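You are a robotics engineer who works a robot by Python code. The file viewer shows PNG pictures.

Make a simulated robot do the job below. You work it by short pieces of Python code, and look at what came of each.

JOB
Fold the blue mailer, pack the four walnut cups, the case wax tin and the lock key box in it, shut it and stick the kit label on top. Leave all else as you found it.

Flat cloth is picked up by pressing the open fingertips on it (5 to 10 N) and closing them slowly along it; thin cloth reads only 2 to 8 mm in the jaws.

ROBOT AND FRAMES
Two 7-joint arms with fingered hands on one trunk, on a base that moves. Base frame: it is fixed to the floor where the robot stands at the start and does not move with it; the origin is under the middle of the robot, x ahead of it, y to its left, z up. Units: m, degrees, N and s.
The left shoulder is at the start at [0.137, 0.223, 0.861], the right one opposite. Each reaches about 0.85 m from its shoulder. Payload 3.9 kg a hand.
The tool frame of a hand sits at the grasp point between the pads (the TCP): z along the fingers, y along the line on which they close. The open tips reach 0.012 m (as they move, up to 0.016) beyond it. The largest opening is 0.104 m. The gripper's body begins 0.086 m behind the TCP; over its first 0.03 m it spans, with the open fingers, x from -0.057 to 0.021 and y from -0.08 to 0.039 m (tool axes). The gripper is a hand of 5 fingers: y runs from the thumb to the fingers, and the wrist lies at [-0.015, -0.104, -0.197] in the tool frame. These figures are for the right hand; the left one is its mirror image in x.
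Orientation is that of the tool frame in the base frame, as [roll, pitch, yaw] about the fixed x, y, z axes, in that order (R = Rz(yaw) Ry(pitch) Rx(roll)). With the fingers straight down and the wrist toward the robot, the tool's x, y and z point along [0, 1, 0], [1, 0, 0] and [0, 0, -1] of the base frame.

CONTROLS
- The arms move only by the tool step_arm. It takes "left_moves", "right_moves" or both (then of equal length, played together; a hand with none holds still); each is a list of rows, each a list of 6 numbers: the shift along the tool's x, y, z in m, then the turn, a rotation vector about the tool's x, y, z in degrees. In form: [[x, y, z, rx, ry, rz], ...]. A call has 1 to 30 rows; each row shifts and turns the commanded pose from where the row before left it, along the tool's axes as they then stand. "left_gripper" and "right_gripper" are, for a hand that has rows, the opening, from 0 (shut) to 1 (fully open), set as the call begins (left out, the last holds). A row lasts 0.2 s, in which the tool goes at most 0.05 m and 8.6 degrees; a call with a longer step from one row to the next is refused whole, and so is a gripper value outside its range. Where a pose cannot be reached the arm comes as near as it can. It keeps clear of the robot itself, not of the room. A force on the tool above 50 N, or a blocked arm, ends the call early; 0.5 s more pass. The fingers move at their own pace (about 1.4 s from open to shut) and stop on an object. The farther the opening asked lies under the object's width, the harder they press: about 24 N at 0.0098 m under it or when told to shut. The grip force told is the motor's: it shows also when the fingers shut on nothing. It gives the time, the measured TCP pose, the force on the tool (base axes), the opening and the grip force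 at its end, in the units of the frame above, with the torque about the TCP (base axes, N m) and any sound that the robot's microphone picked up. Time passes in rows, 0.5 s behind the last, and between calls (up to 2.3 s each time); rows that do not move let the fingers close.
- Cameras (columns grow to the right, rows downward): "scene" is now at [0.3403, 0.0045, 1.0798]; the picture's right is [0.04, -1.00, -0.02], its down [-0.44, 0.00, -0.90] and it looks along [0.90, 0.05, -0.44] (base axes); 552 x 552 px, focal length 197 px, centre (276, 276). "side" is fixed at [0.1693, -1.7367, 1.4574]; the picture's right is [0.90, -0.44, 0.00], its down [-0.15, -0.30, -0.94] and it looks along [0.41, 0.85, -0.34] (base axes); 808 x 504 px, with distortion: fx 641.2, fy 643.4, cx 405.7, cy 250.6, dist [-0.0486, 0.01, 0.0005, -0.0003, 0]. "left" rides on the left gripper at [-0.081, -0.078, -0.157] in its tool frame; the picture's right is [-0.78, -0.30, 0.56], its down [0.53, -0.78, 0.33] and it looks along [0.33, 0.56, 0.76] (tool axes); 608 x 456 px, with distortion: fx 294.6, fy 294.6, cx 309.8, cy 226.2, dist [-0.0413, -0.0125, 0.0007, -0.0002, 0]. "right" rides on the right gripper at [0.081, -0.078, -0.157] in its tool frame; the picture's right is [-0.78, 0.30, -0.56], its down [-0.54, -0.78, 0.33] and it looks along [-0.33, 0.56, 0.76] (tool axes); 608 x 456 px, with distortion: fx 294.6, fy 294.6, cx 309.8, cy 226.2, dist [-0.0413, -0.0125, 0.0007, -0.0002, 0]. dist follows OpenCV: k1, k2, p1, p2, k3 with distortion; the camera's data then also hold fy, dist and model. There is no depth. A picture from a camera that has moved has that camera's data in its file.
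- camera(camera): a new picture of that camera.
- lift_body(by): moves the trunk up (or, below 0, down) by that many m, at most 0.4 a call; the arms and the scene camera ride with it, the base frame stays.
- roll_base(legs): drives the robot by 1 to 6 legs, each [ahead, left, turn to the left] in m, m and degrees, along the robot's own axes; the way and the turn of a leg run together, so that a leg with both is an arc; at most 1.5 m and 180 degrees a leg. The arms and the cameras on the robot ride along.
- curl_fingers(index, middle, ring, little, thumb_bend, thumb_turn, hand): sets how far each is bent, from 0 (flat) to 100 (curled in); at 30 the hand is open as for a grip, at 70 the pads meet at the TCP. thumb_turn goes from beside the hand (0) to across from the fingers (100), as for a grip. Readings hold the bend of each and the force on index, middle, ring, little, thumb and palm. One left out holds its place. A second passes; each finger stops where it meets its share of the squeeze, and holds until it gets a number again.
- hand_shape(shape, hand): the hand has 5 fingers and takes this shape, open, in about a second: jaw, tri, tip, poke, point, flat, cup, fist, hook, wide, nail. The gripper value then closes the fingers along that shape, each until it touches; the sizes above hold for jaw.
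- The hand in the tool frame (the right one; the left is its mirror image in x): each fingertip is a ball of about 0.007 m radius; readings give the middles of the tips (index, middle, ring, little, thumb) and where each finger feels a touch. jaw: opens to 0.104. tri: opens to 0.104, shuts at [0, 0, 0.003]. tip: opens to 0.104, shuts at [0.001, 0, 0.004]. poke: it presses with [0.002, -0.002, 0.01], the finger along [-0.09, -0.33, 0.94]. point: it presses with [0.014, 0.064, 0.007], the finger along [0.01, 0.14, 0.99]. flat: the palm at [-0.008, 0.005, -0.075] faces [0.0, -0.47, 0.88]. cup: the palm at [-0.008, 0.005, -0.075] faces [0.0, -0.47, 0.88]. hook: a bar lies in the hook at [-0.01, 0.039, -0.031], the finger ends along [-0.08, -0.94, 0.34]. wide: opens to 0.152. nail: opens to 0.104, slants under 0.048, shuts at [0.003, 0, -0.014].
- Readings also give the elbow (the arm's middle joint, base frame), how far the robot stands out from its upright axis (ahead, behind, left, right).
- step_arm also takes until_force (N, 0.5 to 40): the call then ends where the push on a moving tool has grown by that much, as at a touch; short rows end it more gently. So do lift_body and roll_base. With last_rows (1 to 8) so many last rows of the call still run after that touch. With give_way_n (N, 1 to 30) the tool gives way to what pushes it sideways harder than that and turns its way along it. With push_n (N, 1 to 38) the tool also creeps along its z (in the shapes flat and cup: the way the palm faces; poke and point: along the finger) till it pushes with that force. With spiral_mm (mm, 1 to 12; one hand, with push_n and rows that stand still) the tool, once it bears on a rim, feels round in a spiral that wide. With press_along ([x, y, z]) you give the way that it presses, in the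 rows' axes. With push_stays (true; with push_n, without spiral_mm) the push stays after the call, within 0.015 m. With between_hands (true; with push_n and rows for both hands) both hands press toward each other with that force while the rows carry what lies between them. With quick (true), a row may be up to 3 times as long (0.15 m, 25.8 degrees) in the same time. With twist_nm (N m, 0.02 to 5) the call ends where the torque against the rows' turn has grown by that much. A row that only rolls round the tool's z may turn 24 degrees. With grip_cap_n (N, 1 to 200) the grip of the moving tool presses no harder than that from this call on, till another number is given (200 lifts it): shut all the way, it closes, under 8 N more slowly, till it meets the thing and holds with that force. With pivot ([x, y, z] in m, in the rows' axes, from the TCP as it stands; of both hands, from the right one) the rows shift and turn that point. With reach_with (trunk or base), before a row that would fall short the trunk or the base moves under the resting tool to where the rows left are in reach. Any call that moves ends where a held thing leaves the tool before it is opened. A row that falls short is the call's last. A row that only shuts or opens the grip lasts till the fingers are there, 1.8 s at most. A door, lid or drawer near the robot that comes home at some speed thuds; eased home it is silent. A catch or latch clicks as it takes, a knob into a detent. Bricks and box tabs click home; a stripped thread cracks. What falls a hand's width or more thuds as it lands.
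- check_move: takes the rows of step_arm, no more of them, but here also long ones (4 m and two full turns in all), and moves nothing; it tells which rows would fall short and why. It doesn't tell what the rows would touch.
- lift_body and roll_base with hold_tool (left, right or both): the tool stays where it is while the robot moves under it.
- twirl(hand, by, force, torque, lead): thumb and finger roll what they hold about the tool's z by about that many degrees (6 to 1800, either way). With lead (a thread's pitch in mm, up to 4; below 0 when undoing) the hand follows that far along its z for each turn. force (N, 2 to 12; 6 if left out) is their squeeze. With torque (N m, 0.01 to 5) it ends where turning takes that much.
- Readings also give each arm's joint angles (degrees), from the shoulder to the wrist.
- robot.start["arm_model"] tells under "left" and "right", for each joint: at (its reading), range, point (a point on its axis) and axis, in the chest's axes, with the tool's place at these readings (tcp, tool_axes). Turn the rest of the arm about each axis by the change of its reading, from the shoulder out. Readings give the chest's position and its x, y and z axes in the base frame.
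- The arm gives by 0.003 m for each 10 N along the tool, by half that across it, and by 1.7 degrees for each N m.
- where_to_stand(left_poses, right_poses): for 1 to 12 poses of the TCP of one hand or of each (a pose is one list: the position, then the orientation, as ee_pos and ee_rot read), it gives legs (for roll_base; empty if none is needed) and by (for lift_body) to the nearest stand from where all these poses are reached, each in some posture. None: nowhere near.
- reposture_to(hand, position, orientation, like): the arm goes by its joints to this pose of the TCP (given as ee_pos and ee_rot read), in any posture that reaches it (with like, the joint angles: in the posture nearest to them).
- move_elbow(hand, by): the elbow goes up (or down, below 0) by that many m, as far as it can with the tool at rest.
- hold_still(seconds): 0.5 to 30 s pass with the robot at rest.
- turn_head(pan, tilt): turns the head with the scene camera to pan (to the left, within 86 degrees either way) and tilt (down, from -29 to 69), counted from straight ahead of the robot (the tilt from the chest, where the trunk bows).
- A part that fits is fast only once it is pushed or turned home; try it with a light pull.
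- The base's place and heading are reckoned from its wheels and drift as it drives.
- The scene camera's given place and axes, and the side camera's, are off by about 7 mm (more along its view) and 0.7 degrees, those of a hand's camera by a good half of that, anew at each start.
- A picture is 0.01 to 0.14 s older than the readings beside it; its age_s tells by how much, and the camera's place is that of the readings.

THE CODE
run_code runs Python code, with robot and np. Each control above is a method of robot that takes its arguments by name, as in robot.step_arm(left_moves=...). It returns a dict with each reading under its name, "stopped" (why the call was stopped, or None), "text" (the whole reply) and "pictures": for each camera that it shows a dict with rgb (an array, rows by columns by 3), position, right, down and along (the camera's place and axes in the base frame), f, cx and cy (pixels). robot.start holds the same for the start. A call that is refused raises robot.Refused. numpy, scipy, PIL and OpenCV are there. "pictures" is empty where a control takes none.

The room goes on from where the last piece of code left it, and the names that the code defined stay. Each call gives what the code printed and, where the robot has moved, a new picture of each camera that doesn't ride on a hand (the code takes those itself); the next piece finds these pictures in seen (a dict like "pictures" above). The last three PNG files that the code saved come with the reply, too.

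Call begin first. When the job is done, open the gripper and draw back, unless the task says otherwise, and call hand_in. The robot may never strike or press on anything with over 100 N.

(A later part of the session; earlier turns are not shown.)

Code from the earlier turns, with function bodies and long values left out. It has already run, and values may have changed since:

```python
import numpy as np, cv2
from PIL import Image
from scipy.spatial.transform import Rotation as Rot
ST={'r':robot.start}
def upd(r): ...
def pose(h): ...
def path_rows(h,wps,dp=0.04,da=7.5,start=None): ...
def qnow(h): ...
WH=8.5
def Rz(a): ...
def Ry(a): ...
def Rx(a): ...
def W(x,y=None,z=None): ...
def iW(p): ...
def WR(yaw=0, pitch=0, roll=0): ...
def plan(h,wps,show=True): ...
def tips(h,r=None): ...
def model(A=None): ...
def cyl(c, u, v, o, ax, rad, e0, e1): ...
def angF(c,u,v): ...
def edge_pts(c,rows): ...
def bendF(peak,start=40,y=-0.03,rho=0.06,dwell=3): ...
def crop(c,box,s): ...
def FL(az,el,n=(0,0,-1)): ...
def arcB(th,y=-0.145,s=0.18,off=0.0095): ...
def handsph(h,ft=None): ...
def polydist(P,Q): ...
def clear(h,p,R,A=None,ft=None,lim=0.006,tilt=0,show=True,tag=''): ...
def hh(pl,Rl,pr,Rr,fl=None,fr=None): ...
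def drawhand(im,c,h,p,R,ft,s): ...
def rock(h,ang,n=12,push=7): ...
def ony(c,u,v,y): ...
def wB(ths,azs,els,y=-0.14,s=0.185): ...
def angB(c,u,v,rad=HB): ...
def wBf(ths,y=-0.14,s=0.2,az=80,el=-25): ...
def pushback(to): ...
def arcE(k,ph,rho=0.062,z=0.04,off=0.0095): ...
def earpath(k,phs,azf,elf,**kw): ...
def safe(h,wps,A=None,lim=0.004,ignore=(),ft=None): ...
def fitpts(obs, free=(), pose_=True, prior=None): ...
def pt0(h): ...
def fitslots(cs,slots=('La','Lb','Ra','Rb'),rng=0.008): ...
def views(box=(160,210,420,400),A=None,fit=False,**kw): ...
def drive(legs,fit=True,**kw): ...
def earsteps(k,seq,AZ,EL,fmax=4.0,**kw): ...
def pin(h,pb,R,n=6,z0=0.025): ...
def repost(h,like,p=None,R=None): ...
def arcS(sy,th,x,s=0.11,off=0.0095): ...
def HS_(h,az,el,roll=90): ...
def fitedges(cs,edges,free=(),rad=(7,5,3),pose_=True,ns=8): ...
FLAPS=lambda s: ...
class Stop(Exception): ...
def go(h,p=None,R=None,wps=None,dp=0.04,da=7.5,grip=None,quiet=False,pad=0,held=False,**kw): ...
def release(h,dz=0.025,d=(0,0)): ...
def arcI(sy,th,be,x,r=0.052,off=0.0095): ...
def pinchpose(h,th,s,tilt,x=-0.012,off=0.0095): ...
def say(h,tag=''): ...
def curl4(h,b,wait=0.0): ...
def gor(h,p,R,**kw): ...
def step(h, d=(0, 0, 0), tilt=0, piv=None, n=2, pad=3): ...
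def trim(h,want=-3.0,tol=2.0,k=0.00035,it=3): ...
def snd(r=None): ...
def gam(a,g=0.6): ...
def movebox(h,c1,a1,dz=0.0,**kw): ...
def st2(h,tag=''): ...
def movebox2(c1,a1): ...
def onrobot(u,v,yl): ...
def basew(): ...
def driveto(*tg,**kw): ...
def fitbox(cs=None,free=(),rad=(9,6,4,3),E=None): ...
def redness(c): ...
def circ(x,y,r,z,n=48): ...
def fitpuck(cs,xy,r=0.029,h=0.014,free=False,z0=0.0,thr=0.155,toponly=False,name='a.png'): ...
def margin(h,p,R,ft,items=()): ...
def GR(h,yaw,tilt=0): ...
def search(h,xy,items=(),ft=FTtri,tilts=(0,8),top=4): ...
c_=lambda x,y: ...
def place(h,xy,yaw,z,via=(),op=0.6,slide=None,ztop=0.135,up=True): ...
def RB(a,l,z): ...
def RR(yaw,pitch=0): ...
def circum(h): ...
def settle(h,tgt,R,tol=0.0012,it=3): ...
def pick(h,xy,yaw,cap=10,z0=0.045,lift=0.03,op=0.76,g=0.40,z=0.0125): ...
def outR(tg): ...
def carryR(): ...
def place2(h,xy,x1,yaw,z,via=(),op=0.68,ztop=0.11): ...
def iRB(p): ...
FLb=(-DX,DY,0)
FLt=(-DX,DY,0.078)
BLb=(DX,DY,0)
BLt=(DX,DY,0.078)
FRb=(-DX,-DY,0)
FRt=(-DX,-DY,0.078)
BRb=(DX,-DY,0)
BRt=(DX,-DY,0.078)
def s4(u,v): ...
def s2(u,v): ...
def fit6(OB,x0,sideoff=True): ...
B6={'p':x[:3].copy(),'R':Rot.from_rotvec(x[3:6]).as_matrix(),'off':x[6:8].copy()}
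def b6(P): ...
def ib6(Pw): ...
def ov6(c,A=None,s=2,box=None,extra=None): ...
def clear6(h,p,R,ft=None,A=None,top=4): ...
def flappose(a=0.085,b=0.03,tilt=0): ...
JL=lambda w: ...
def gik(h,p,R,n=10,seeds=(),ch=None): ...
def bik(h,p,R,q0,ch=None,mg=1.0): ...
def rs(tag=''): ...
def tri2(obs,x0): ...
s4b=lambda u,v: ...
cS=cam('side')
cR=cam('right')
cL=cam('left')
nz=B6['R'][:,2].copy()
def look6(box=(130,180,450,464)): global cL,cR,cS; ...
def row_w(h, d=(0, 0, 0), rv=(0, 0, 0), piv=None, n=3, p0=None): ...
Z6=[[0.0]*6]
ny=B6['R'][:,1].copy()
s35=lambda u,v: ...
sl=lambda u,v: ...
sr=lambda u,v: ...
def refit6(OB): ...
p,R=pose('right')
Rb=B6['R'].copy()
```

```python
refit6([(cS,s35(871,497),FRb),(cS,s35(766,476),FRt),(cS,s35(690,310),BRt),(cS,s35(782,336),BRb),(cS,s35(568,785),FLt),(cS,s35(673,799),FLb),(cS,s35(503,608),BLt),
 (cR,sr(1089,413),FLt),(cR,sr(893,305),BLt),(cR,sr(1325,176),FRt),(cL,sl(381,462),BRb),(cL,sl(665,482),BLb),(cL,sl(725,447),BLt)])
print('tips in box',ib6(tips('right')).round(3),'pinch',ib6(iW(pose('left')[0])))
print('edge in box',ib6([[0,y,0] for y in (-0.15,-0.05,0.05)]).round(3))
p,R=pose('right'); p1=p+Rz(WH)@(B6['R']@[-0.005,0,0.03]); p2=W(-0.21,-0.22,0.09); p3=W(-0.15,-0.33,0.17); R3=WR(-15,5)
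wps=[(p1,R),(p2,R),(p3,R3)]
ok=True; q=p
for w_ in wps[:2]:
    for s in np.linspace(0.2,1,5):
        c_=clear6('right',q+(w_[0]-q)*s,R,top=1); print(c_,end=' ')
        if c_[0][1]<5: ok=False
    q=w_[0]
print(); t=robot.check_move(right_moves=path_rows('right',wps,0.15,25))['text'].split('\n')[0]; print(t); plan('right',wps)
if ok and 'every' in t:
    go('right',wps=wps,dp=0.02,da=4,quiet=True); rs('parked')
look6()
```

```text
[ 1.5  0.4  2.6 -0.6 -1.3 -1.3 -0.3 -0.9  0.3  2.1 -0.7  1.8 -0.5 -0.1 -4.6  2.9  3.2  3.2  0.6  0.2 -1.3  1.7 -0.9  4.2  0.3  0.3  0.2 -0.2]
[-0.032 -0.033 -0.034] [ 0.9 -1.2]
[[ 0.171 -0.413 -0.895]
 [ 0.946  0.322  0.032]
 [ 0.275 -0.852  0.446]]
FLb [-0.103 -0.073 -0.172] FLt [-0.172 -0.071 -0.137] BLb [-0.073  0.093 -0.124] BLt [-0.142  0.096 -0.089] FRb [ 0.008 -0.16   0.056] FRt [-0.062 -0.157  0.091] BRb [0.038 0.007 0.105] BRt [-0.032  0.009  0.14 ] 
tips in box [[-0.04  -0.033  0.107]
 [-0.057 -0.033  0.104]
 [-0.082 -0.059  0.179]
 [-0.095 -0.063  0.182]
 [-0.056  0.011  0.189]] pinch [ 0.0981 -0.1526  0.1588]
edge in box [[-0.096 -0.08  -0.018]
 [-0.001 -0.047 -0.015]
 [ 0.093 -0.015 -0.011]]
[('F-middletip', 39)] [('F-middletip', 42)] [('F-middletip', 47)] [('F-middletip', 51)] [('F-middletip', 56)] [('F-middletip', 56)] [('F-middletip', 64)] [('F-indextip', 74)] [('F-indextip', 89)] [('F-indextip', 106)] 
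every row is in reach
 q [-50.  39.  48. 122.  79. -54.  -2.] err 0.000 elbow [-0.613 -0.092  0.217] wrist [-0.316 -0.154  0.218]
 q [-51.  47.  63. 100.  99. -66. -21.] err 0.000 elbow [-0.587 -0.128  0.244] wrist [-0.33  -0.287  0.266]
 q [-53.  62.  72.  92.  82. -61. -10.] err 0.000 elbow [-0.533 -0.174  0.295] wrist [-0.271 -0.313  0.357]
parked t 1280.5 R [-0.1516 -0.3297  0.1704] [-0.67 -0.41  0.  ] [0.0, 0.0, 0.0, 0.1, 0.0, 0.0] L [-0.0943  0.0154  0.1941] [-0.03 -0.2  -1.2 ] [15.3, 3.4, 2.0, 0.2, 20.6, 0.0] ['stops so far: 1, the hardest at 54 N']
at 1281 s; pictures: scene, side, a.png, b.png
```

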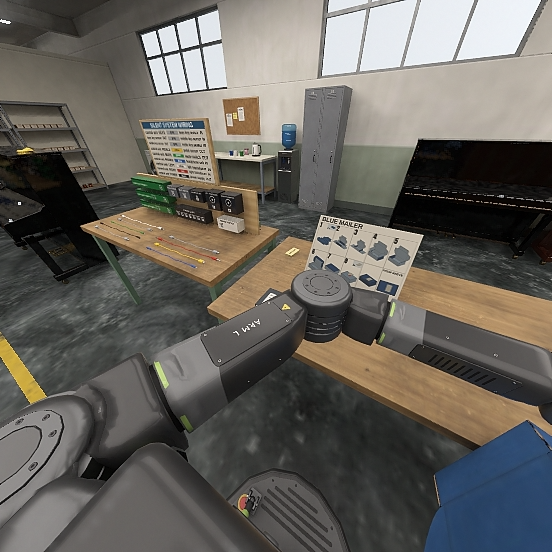

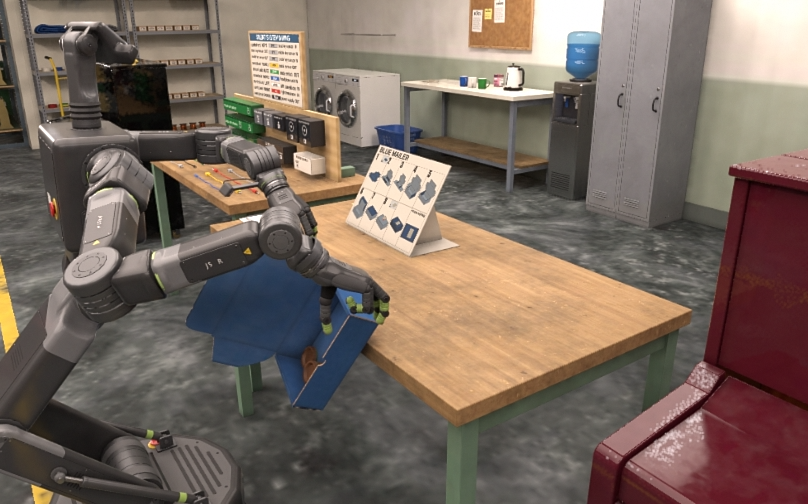

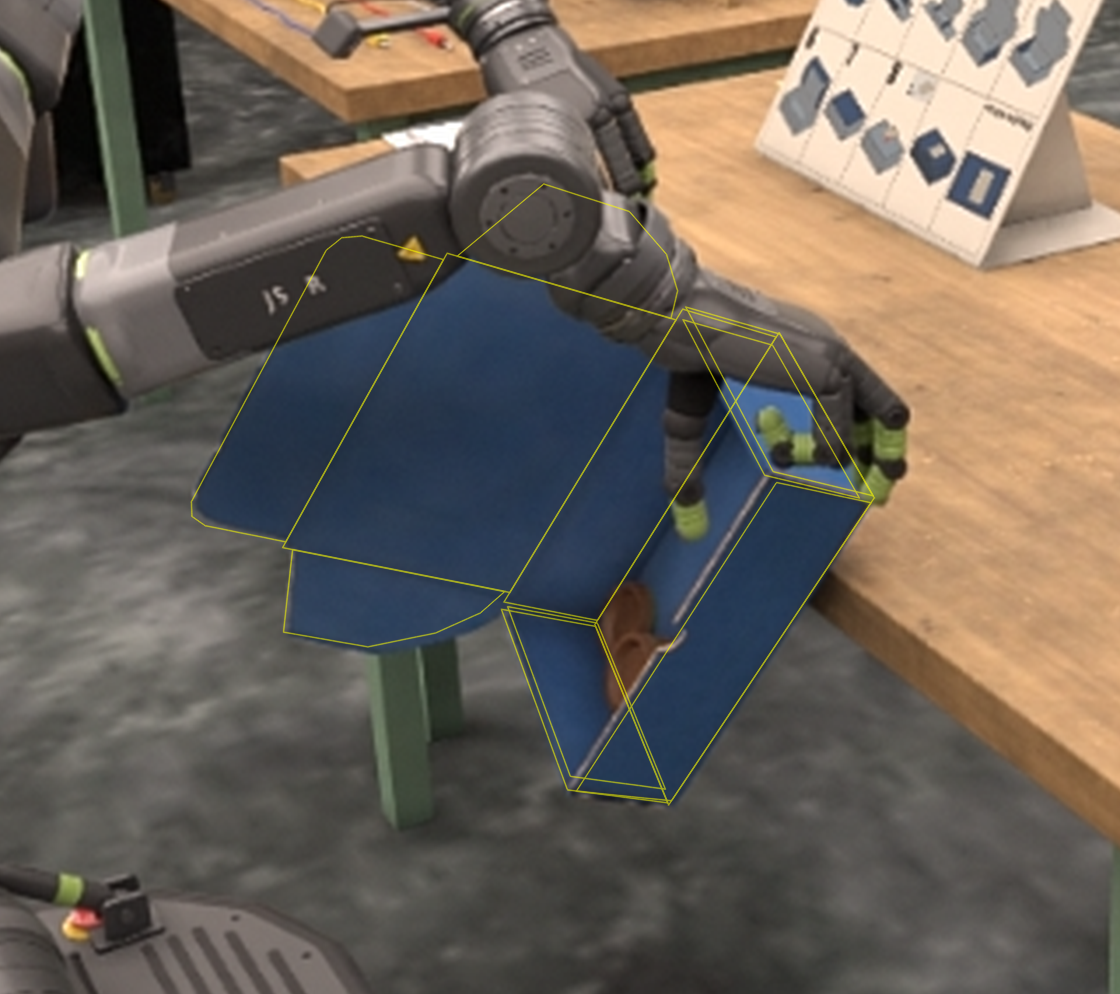

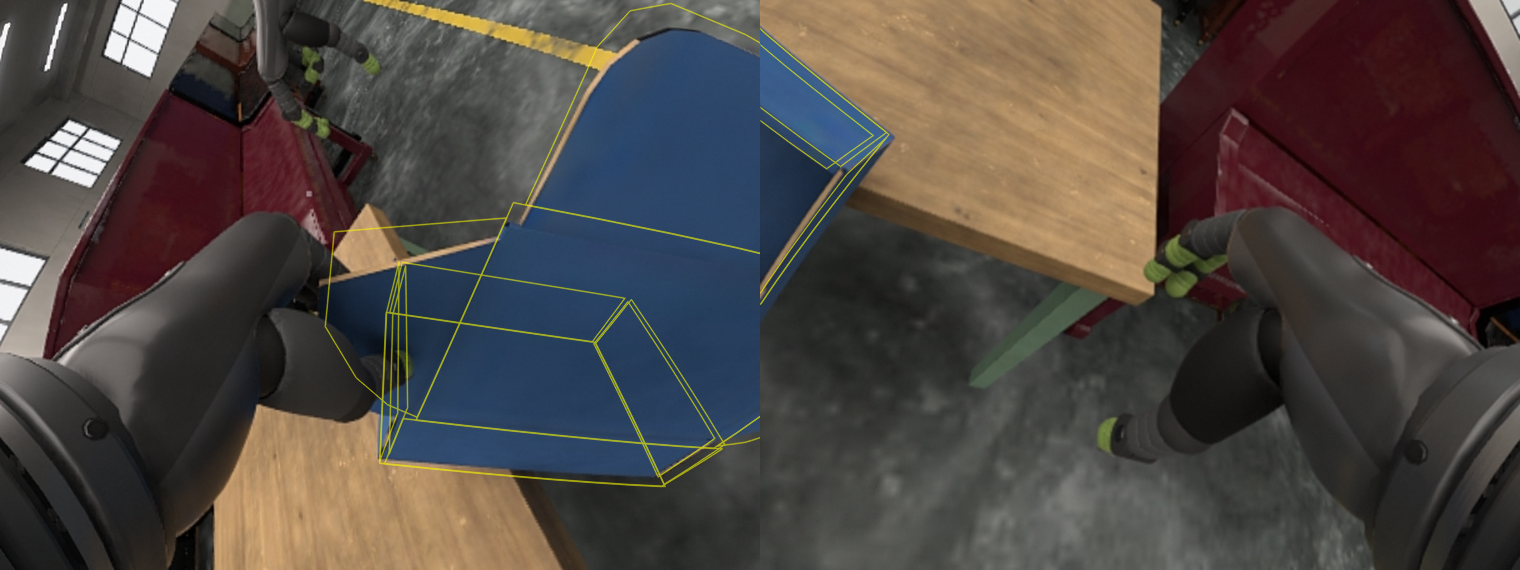

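```python
for k in ('T','DL'): print(k,b6(model()[k]).round(3).tolist())
r=upd(robot.roll_base(legs=[[-0.04,-0.22,0.0]],hold_tool='both')); rs('rolled'); print(basew(),r['stopped'],qnow('left'),qnow('right'))
look6()
```

```text
T [[-0.285, 0.099, 0.003], [-0.334, 0.101, 0.027], [-0.342, 0.1, 0.036], [-0.342, 0.097, 0.048], [-0.259, 0.032, 0.218], [-0.25, 0.028, 0.226], [-0.238, 0.026, 0.225], [-0.189, 0.024, 0.2]]
DL [[-0.14, 0.093, -0.076], [-0.156, 0.1, -0.091], [-0.187, 0.109, -0.101], [-0.232, 0.118, -0.101], [-0.288, 0.121, -0.074], [-0.281, 0.1, -0.005]]
rolled t 1285.8 R [-0.1497 -0.3246  0.1703] [0.33 0.86 0.4 ] [0.1, 0.0, 0.0, 0.1, 0.0, 0.1] L [-0.093   0.0203  0.1946] [-0.82 -0.08 -3.1 ] [15.2, 3.7, 2.1, 0.2, 20.9, 0.0] ['stops so far: 1, the hardest at 54 N']
[-0.4836  0.1383  0.1   ] None [ 89.8  20.4 -87.7 106.8  84.6 -45.3 -16.2] [-49.5  64.2  58.9 132.7  56.2 -69.   37.4]
at 1286 s; pictures: scene, side, a.png, b.png
```

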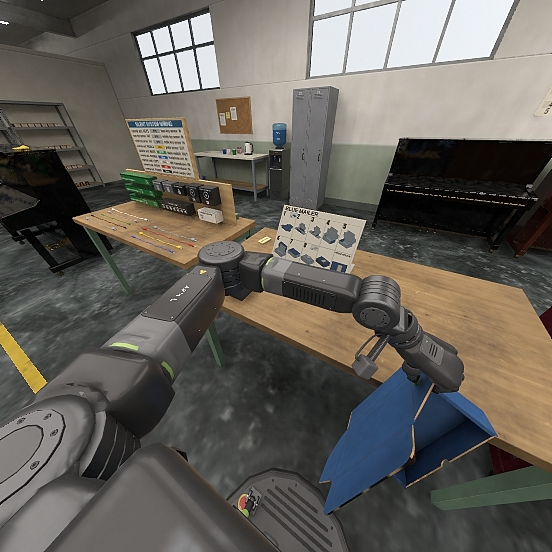

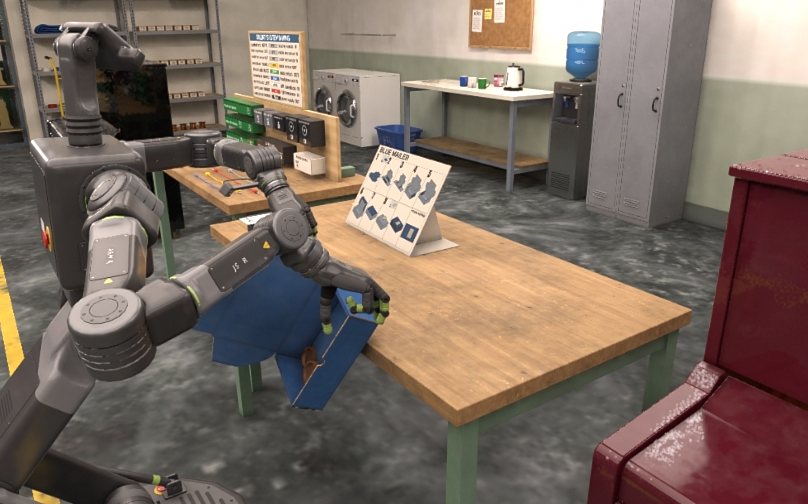

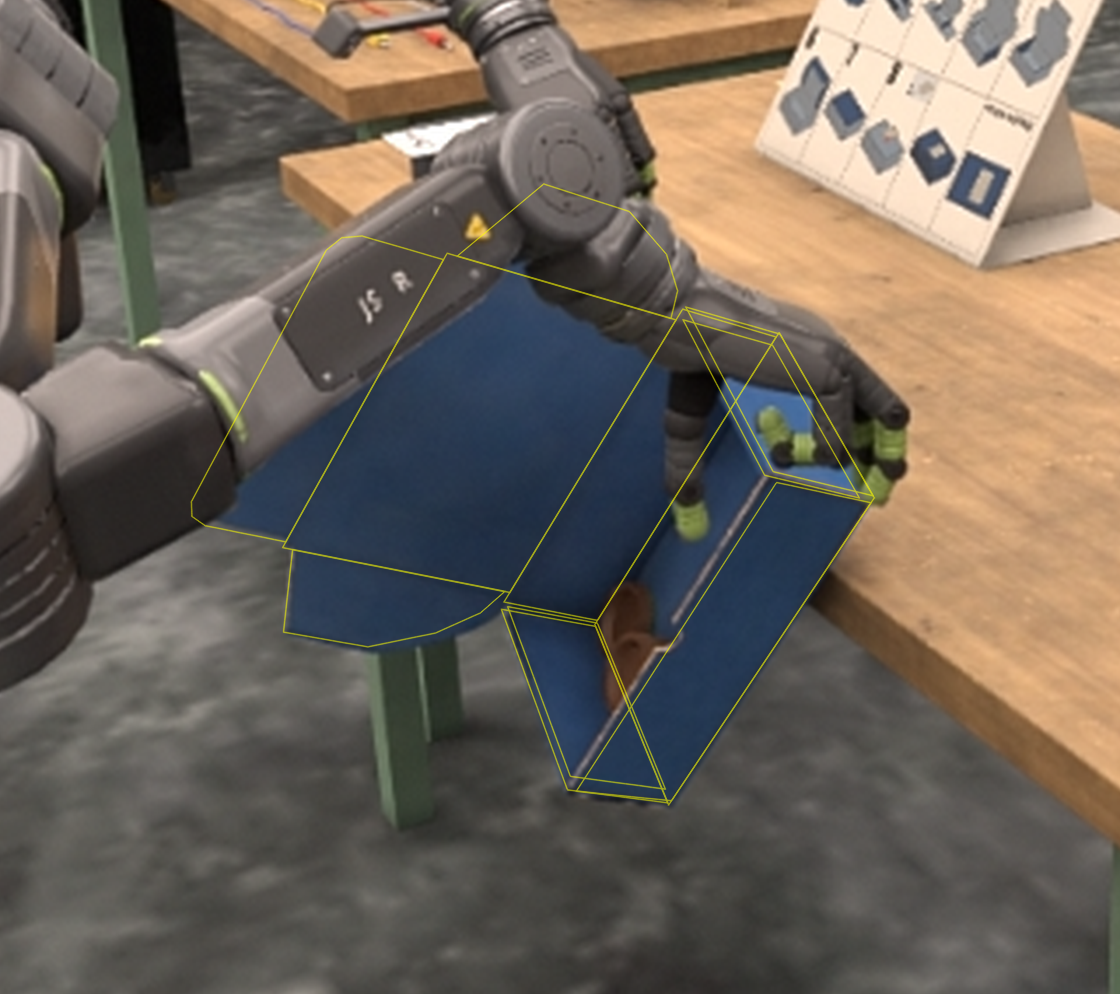

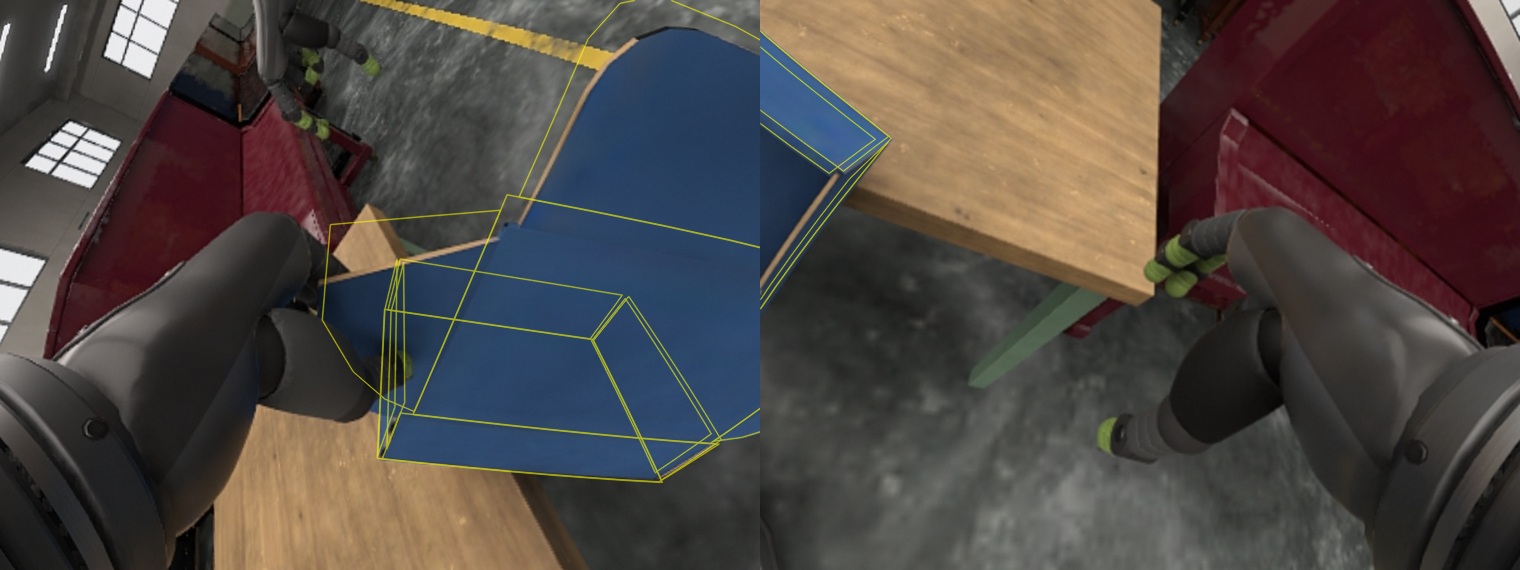

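```python
p,R=pose('left')
wps=[(p+Rz(WH)@[0.0,0,0.03],R),(p+Rz(WH)@[0.06,0.0,0.205],R)]
t=robot.check_move(left_moves=path_rows('left',wps,0.15,25))['text'].split('\n')[0]; print(t); plan('left',wps)
assert 'every' in t
def carry6(p0,R0):
    p1,R1=pose('left'); Q=Rz(-WH)@R1@R0.T@Rz(WH); B6['p']=iW(p1)+Q@(B6['p']-iW(p0)); B6['R']=Q@B6['R']
go('left',wps=wps,dp=0.008,quiet=True,pad=3); rs('lifted'); carry6(p,R)
print(b6([FLb,BLb,FLt]).round(3))
upd(robot.turn_head(pan=-10,tilt=40))
look6((130,130,450,414))
```

```text
every row is in reach
 q [ 92.  20. -85. 106.  89. -48. -17.] err 0.000 elbow [-0.15   0.453  0.38 ] wrist [-0.107  0.154  0.403]
 q [107.  13. -73.  81. 110. -66. -32.] err 0.000 elbow [-0.152  0.414  0.463] wrist [-0.047  0.154  0.578]
lifted t 1293.0 R [-0.1495 -0.3251  0.1699] [-0.14  0.13 -0.15] [0.0, 0.0, 0.1, 0.0, 0.0, 0.1] L [-0.0357  0.0184  0.3976] [ 0.11 -0.19 -2.09] [14.3, 5.3, 2.6, 0.0, 22.0, 0.0] ['stops so far: 1, the hardest at 54 N']
[[-0.046 -0.074  0.031]
 [-0.016  0.092  0.08 ]
 [-0.116 -0.072  0.066]]
at 1294 s; pictures: scene, side, a.png, b.png
```

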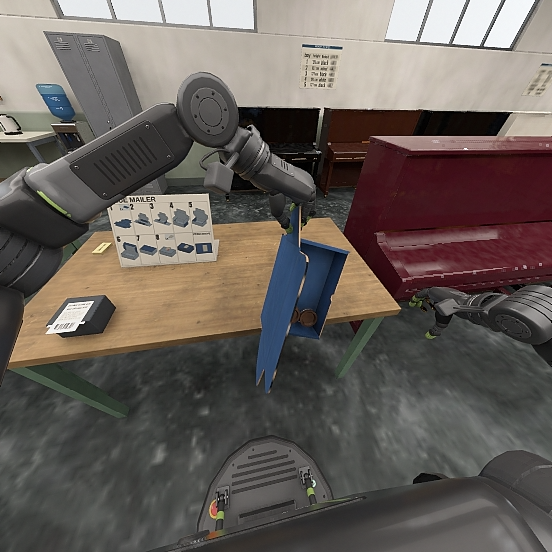

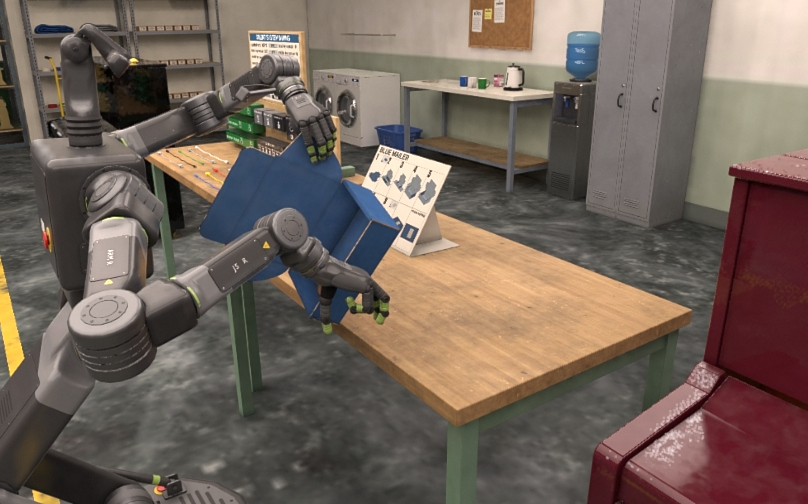

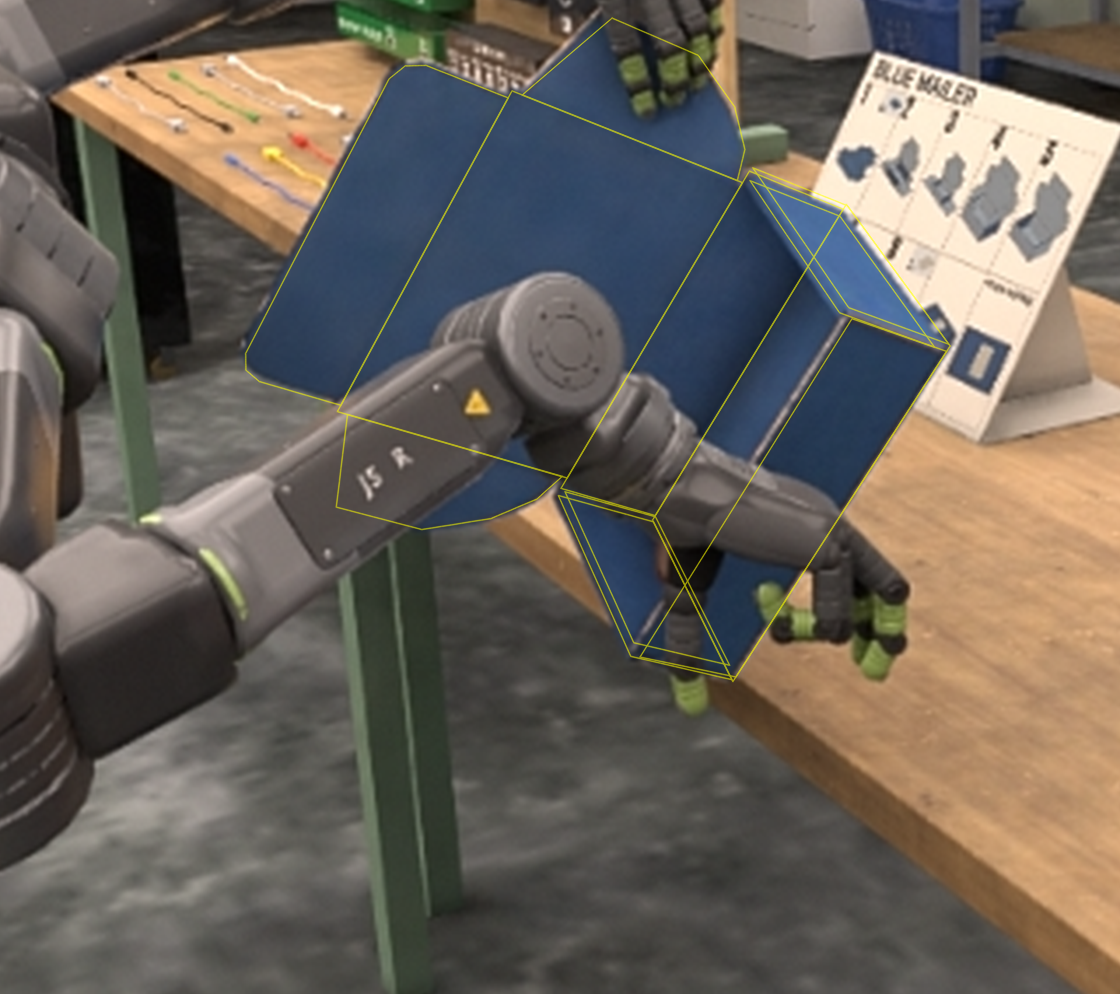

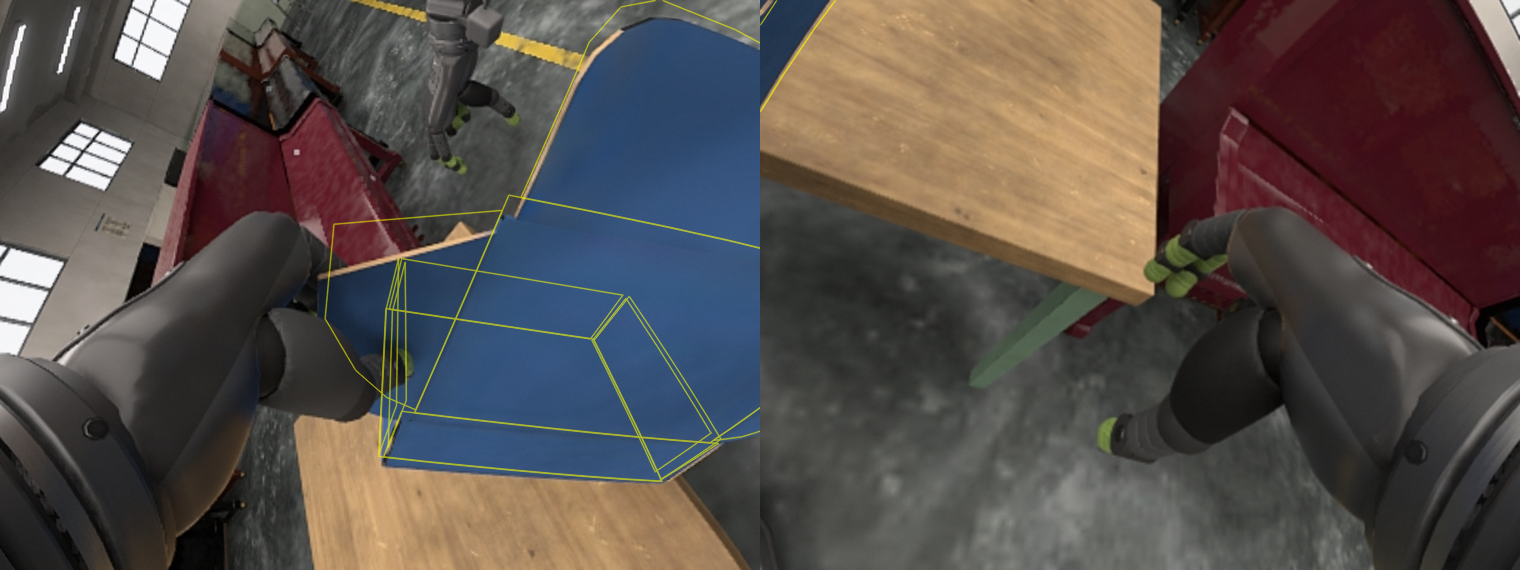

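```python
p,R=pose('left')
r=upd(robot.roll_base(legs=[[0.115,0.0,0.0]],until_force=8)); rs('rolled'); print(basew(),r['stopped']); carry6(p,R); print(b6([FLb,BLb]).round(3))
upd(robot.hold_still(seconds=1)); rs('still')
p,R=pose('left'); z=b6(FLb)[2]
if b6(FLb)[0]>0.05:
    r=go('left',p+[0,0,-z-0.004],R,dp=0.003,until_force=1.5,quiet=True); rs('down'); print(r['stopped']); carry6(p,R); print(b6([FLb,BLb]).round(3))
look6((170,130,490,414))
```

```text
rolled t 1297.2 R [-0.0353 -0.3253  0.1692] [0.41 0.75 0.6 ] [0.0, 0.0, 0.1, 0.0, 0.0, 0.0] L [0.0782 0.0187 0.3982] [ 0.77  0.39 -2.2 ] [14.3, 4.7, 1.7, 0.1, 20.6, 0.0] ['stops so far: 1, the hardest at 54 N']
[-0.3717  0.1402  0.2   ] None
[[ 0.068 -0.075  0.032]
 [ 0.098  0.092  0.08 ]]
still t 1298.2 R [-0.0376 -0.3249  0.169 ] [-0.11 -0.06  0.03] [0.0, 0.0, 0.0, 0.0, 0.0, 0.0] L [0.0756 0.0179 0.3982] [-0.01  0.   -2.34] [14.2, 4.8, 1.7, 0.1, 20.5, 0.0] ['stops so far: 1, the hardest at 54 N']
down t 1301.4 R [-0.0376 -0.3251  0.1688] [-0.43 -0.14  0.1 ] [0.1, 0.1, 0.0, 0.1, 0.0, 0.0] L [0.0771 0.0189 0.3667] [ 0.47  0.44 -2.2 ] [14.0, 5.1, 1.5, 0.1, 20.6, 0.0] ['stops so far: 1, the hardest at 54 N', "stopped in row 12 (left hand): the force on the tool changed by as much as was asked; the commanded pose now lies on the row's line, as far along as the tool got"]
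stopped in row 12 (left hand): the force on the tool changed by as much as was asked; the commanded pose now lies on the row's line, as far along as the tool got
[[ 0.07  -0.073 -0.   ]
 [ 0.1    0.093  0.048]]
at 1301 s; pictures: scene, side, a.png, b.png
```

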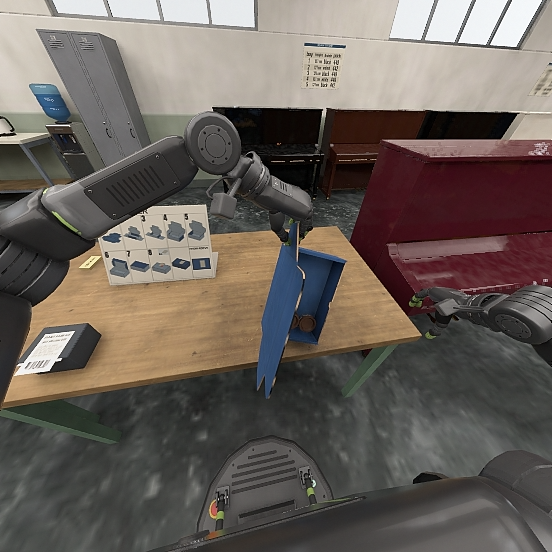

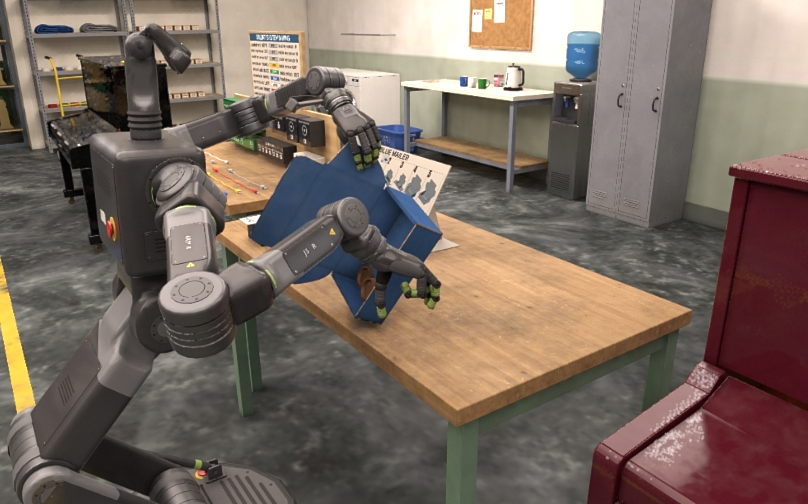

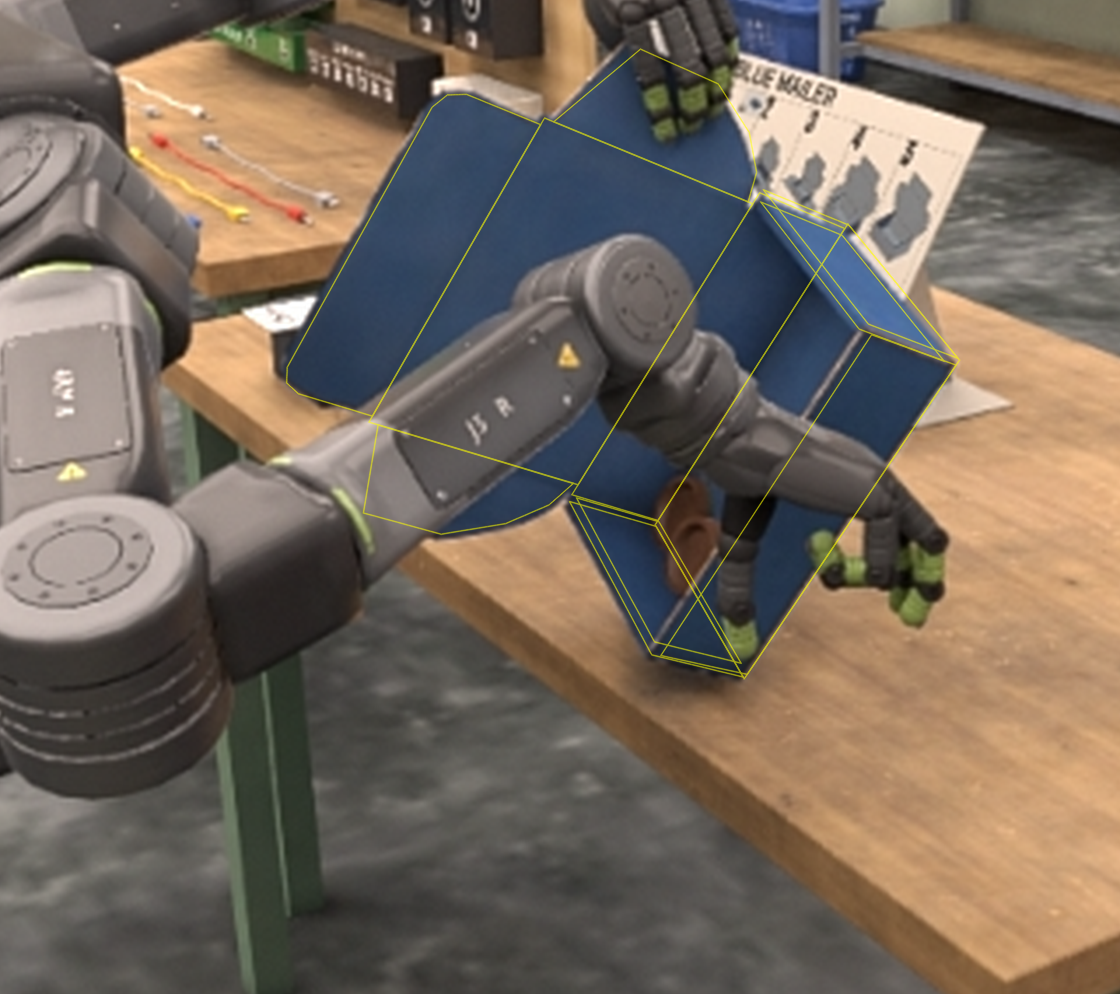

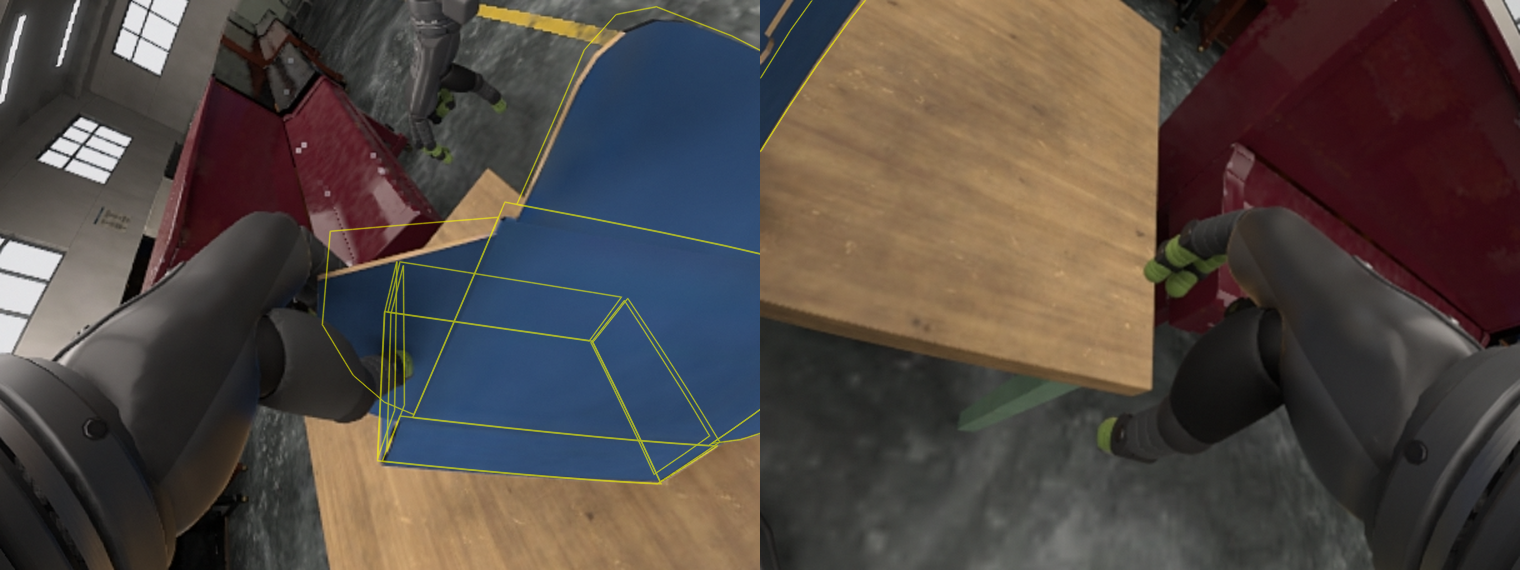

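```python
eul=Rot.from_matrix(B6['R']).as_euler('ZYX',degrees=True); print(eul)
PIV=b6(FLb); PIV[2]=0.0; PINB=ib6(iW(pose('left')[0])); print(PINB); RH0=pose('left')[1]; TH0=eul[2]
def laypose(roll,tilt,follow,pinx=None):
    Rb=Rz(eul[0])@Ry(roll)@Rx(tilt); pb=PINB.copy()
    if pinx is not None: pb[0]=pinx
    P=PIV+Rb@(pb-np.array(FLb)); ax=Rz(WH+eul[0])@np.array([1.,0,0])
    return W(P),Rot.from_rotvec(ax*np.radians(follow)).as_matrix()@RH0,Rb
r=upd(robot.roll_base(legs=[[0.06,0.0,0.0]],hold_tool='left')); rs('rolled'); print(basew())
wps=[]
for s in (0.25,0.5,0.75,1):
    t_=TH0+(-40-TH0)*s; P,R,Rb=laypose(eul[1]*(1-s),t_,t_-TH0,PINB[0]-0.006*s); wps.append((P,R)); print(iW(P).round(3))
t=robot.check_move(left_moves=path_rows('left',wps,0.15,25))['text'].split('\n')[0]; print(t); plan('left',wps)
assert 'every' in t
for w_ in wps:
    r=go('left',*w_,dp=0.006,da=2,until_force=6,quiet=True); rs('lay')
    if r['stopped']: break
B6.update(R=Rb,p=PIV-Rb@np.array(FLb))
look6((170,130,490,414))
```

```text
[ 79.7576 -16.0472 -62.2816]
[ 0.1018 -0.1514  0.1602]
rolled t 1303.1 R [ 0.0222 -0.3263  0.1698] [-0.08  0.11  0.3 ] [0.0, 0.0, 0.1, 0.0, 0.1, 0.1] L [0.0781 0.0179 0.367 ] [ 1.25  0.22 -1.9 ] [13.9, 5.1, 1.8, 0.1, 20.7, 0.0] ['stops so far: 1, the hardest at 54 N']
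[-0.314   0.1337 -0.1   ]
[0.113 0.037 0.359]
[0.148 0.055 0.346]
[0.183 0.072 0.328]
[0.216 0.087 0.306]
every row is in reach
 q [102.  17. -72.  89. 109. -66. -27.] err 0.000 elbow [0.022 0.434 0.433] wrist [0.116 0.167 0.54 ]
 q [ 99.  16. -72.  78. 114. -72. -35.] err 0.000 elbow [0.026 0.426 0.421] wrist [0.169 0.182 0.529]
 q [ 98.  13. -72.  65. 118. -78. -42.] err 0.000 elbow [0.03  0.409 0.412] wrist [0.221 0.196 0.51 ]
 q [ 97.   7. -72.  47. 120. -86. -51.] err 0.000 elbow [0.034 0.378 0.407] wrist [0.272 0.208 0.486]
lay t 1305.1 R [ 0.0205 -0.3262  0.1698] [ 0.35 -0.36 -0.4 ] [0.1, 0.0, 0.1, 0.0, 0.0, 0.1] L [0.1106 0.0381 0.3575] [-0.59  0.09 -1.4 ] [14.0, 5.2, 1.6, 0.1, 20.4, 0.0] ['stops so far: 1, the hardest at 54 N']
lay t 1307.2 R [ 0.0207 -0.3261  0.1698] [ 0.21 -0.64  0.4 ] [0.1, 0.0, 0.0, 0.1, 0.1, 0.0] L [0.1493 0.0536 0.3463] [ 0.84 -1.14 -1.1 ] [14.8, 4.6, 2.0, 0.2, 21.5, 0.0] ['stops so far: 1, the hardest at 54 N']
lay t 1309.5 R [ 0.0207 -0.3261  0.1697] [ 0.07  0.49 -0.2 ] [0.0, 0.1, 0.1, 0.0, 0.1, 0.0] L [0.1817 0.0726 0.328 ] [-0.24 -0.27 -1.5 ] [14.3, 4.8, 1.6, 0.2, 20.5, 0.1] ['stops so far: 1, the hardest at 54 N']
lay t 1311.8 R [ 0.0206 -0.3261  0.1698] [ 0.04  0.3  -0.1 ] [0.1, 0.1, 0.1, 0.1, 0.0, 0.1] L [0.2103 0.0835 0.312 ] [1.29 0.51 2.4 ] [15.2, 5.0, 1.7, 0.2, 22.0, 0.1] ['stops so far: 1, the hardest at 54 N', "stopped in row 8 (left hand): the force on the tool changed by as much as was asked; the commanded pose now lies on the row's line, as far along as the tool got"]
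at 1312 s; pictures: scene, side, a.png, b.png
```

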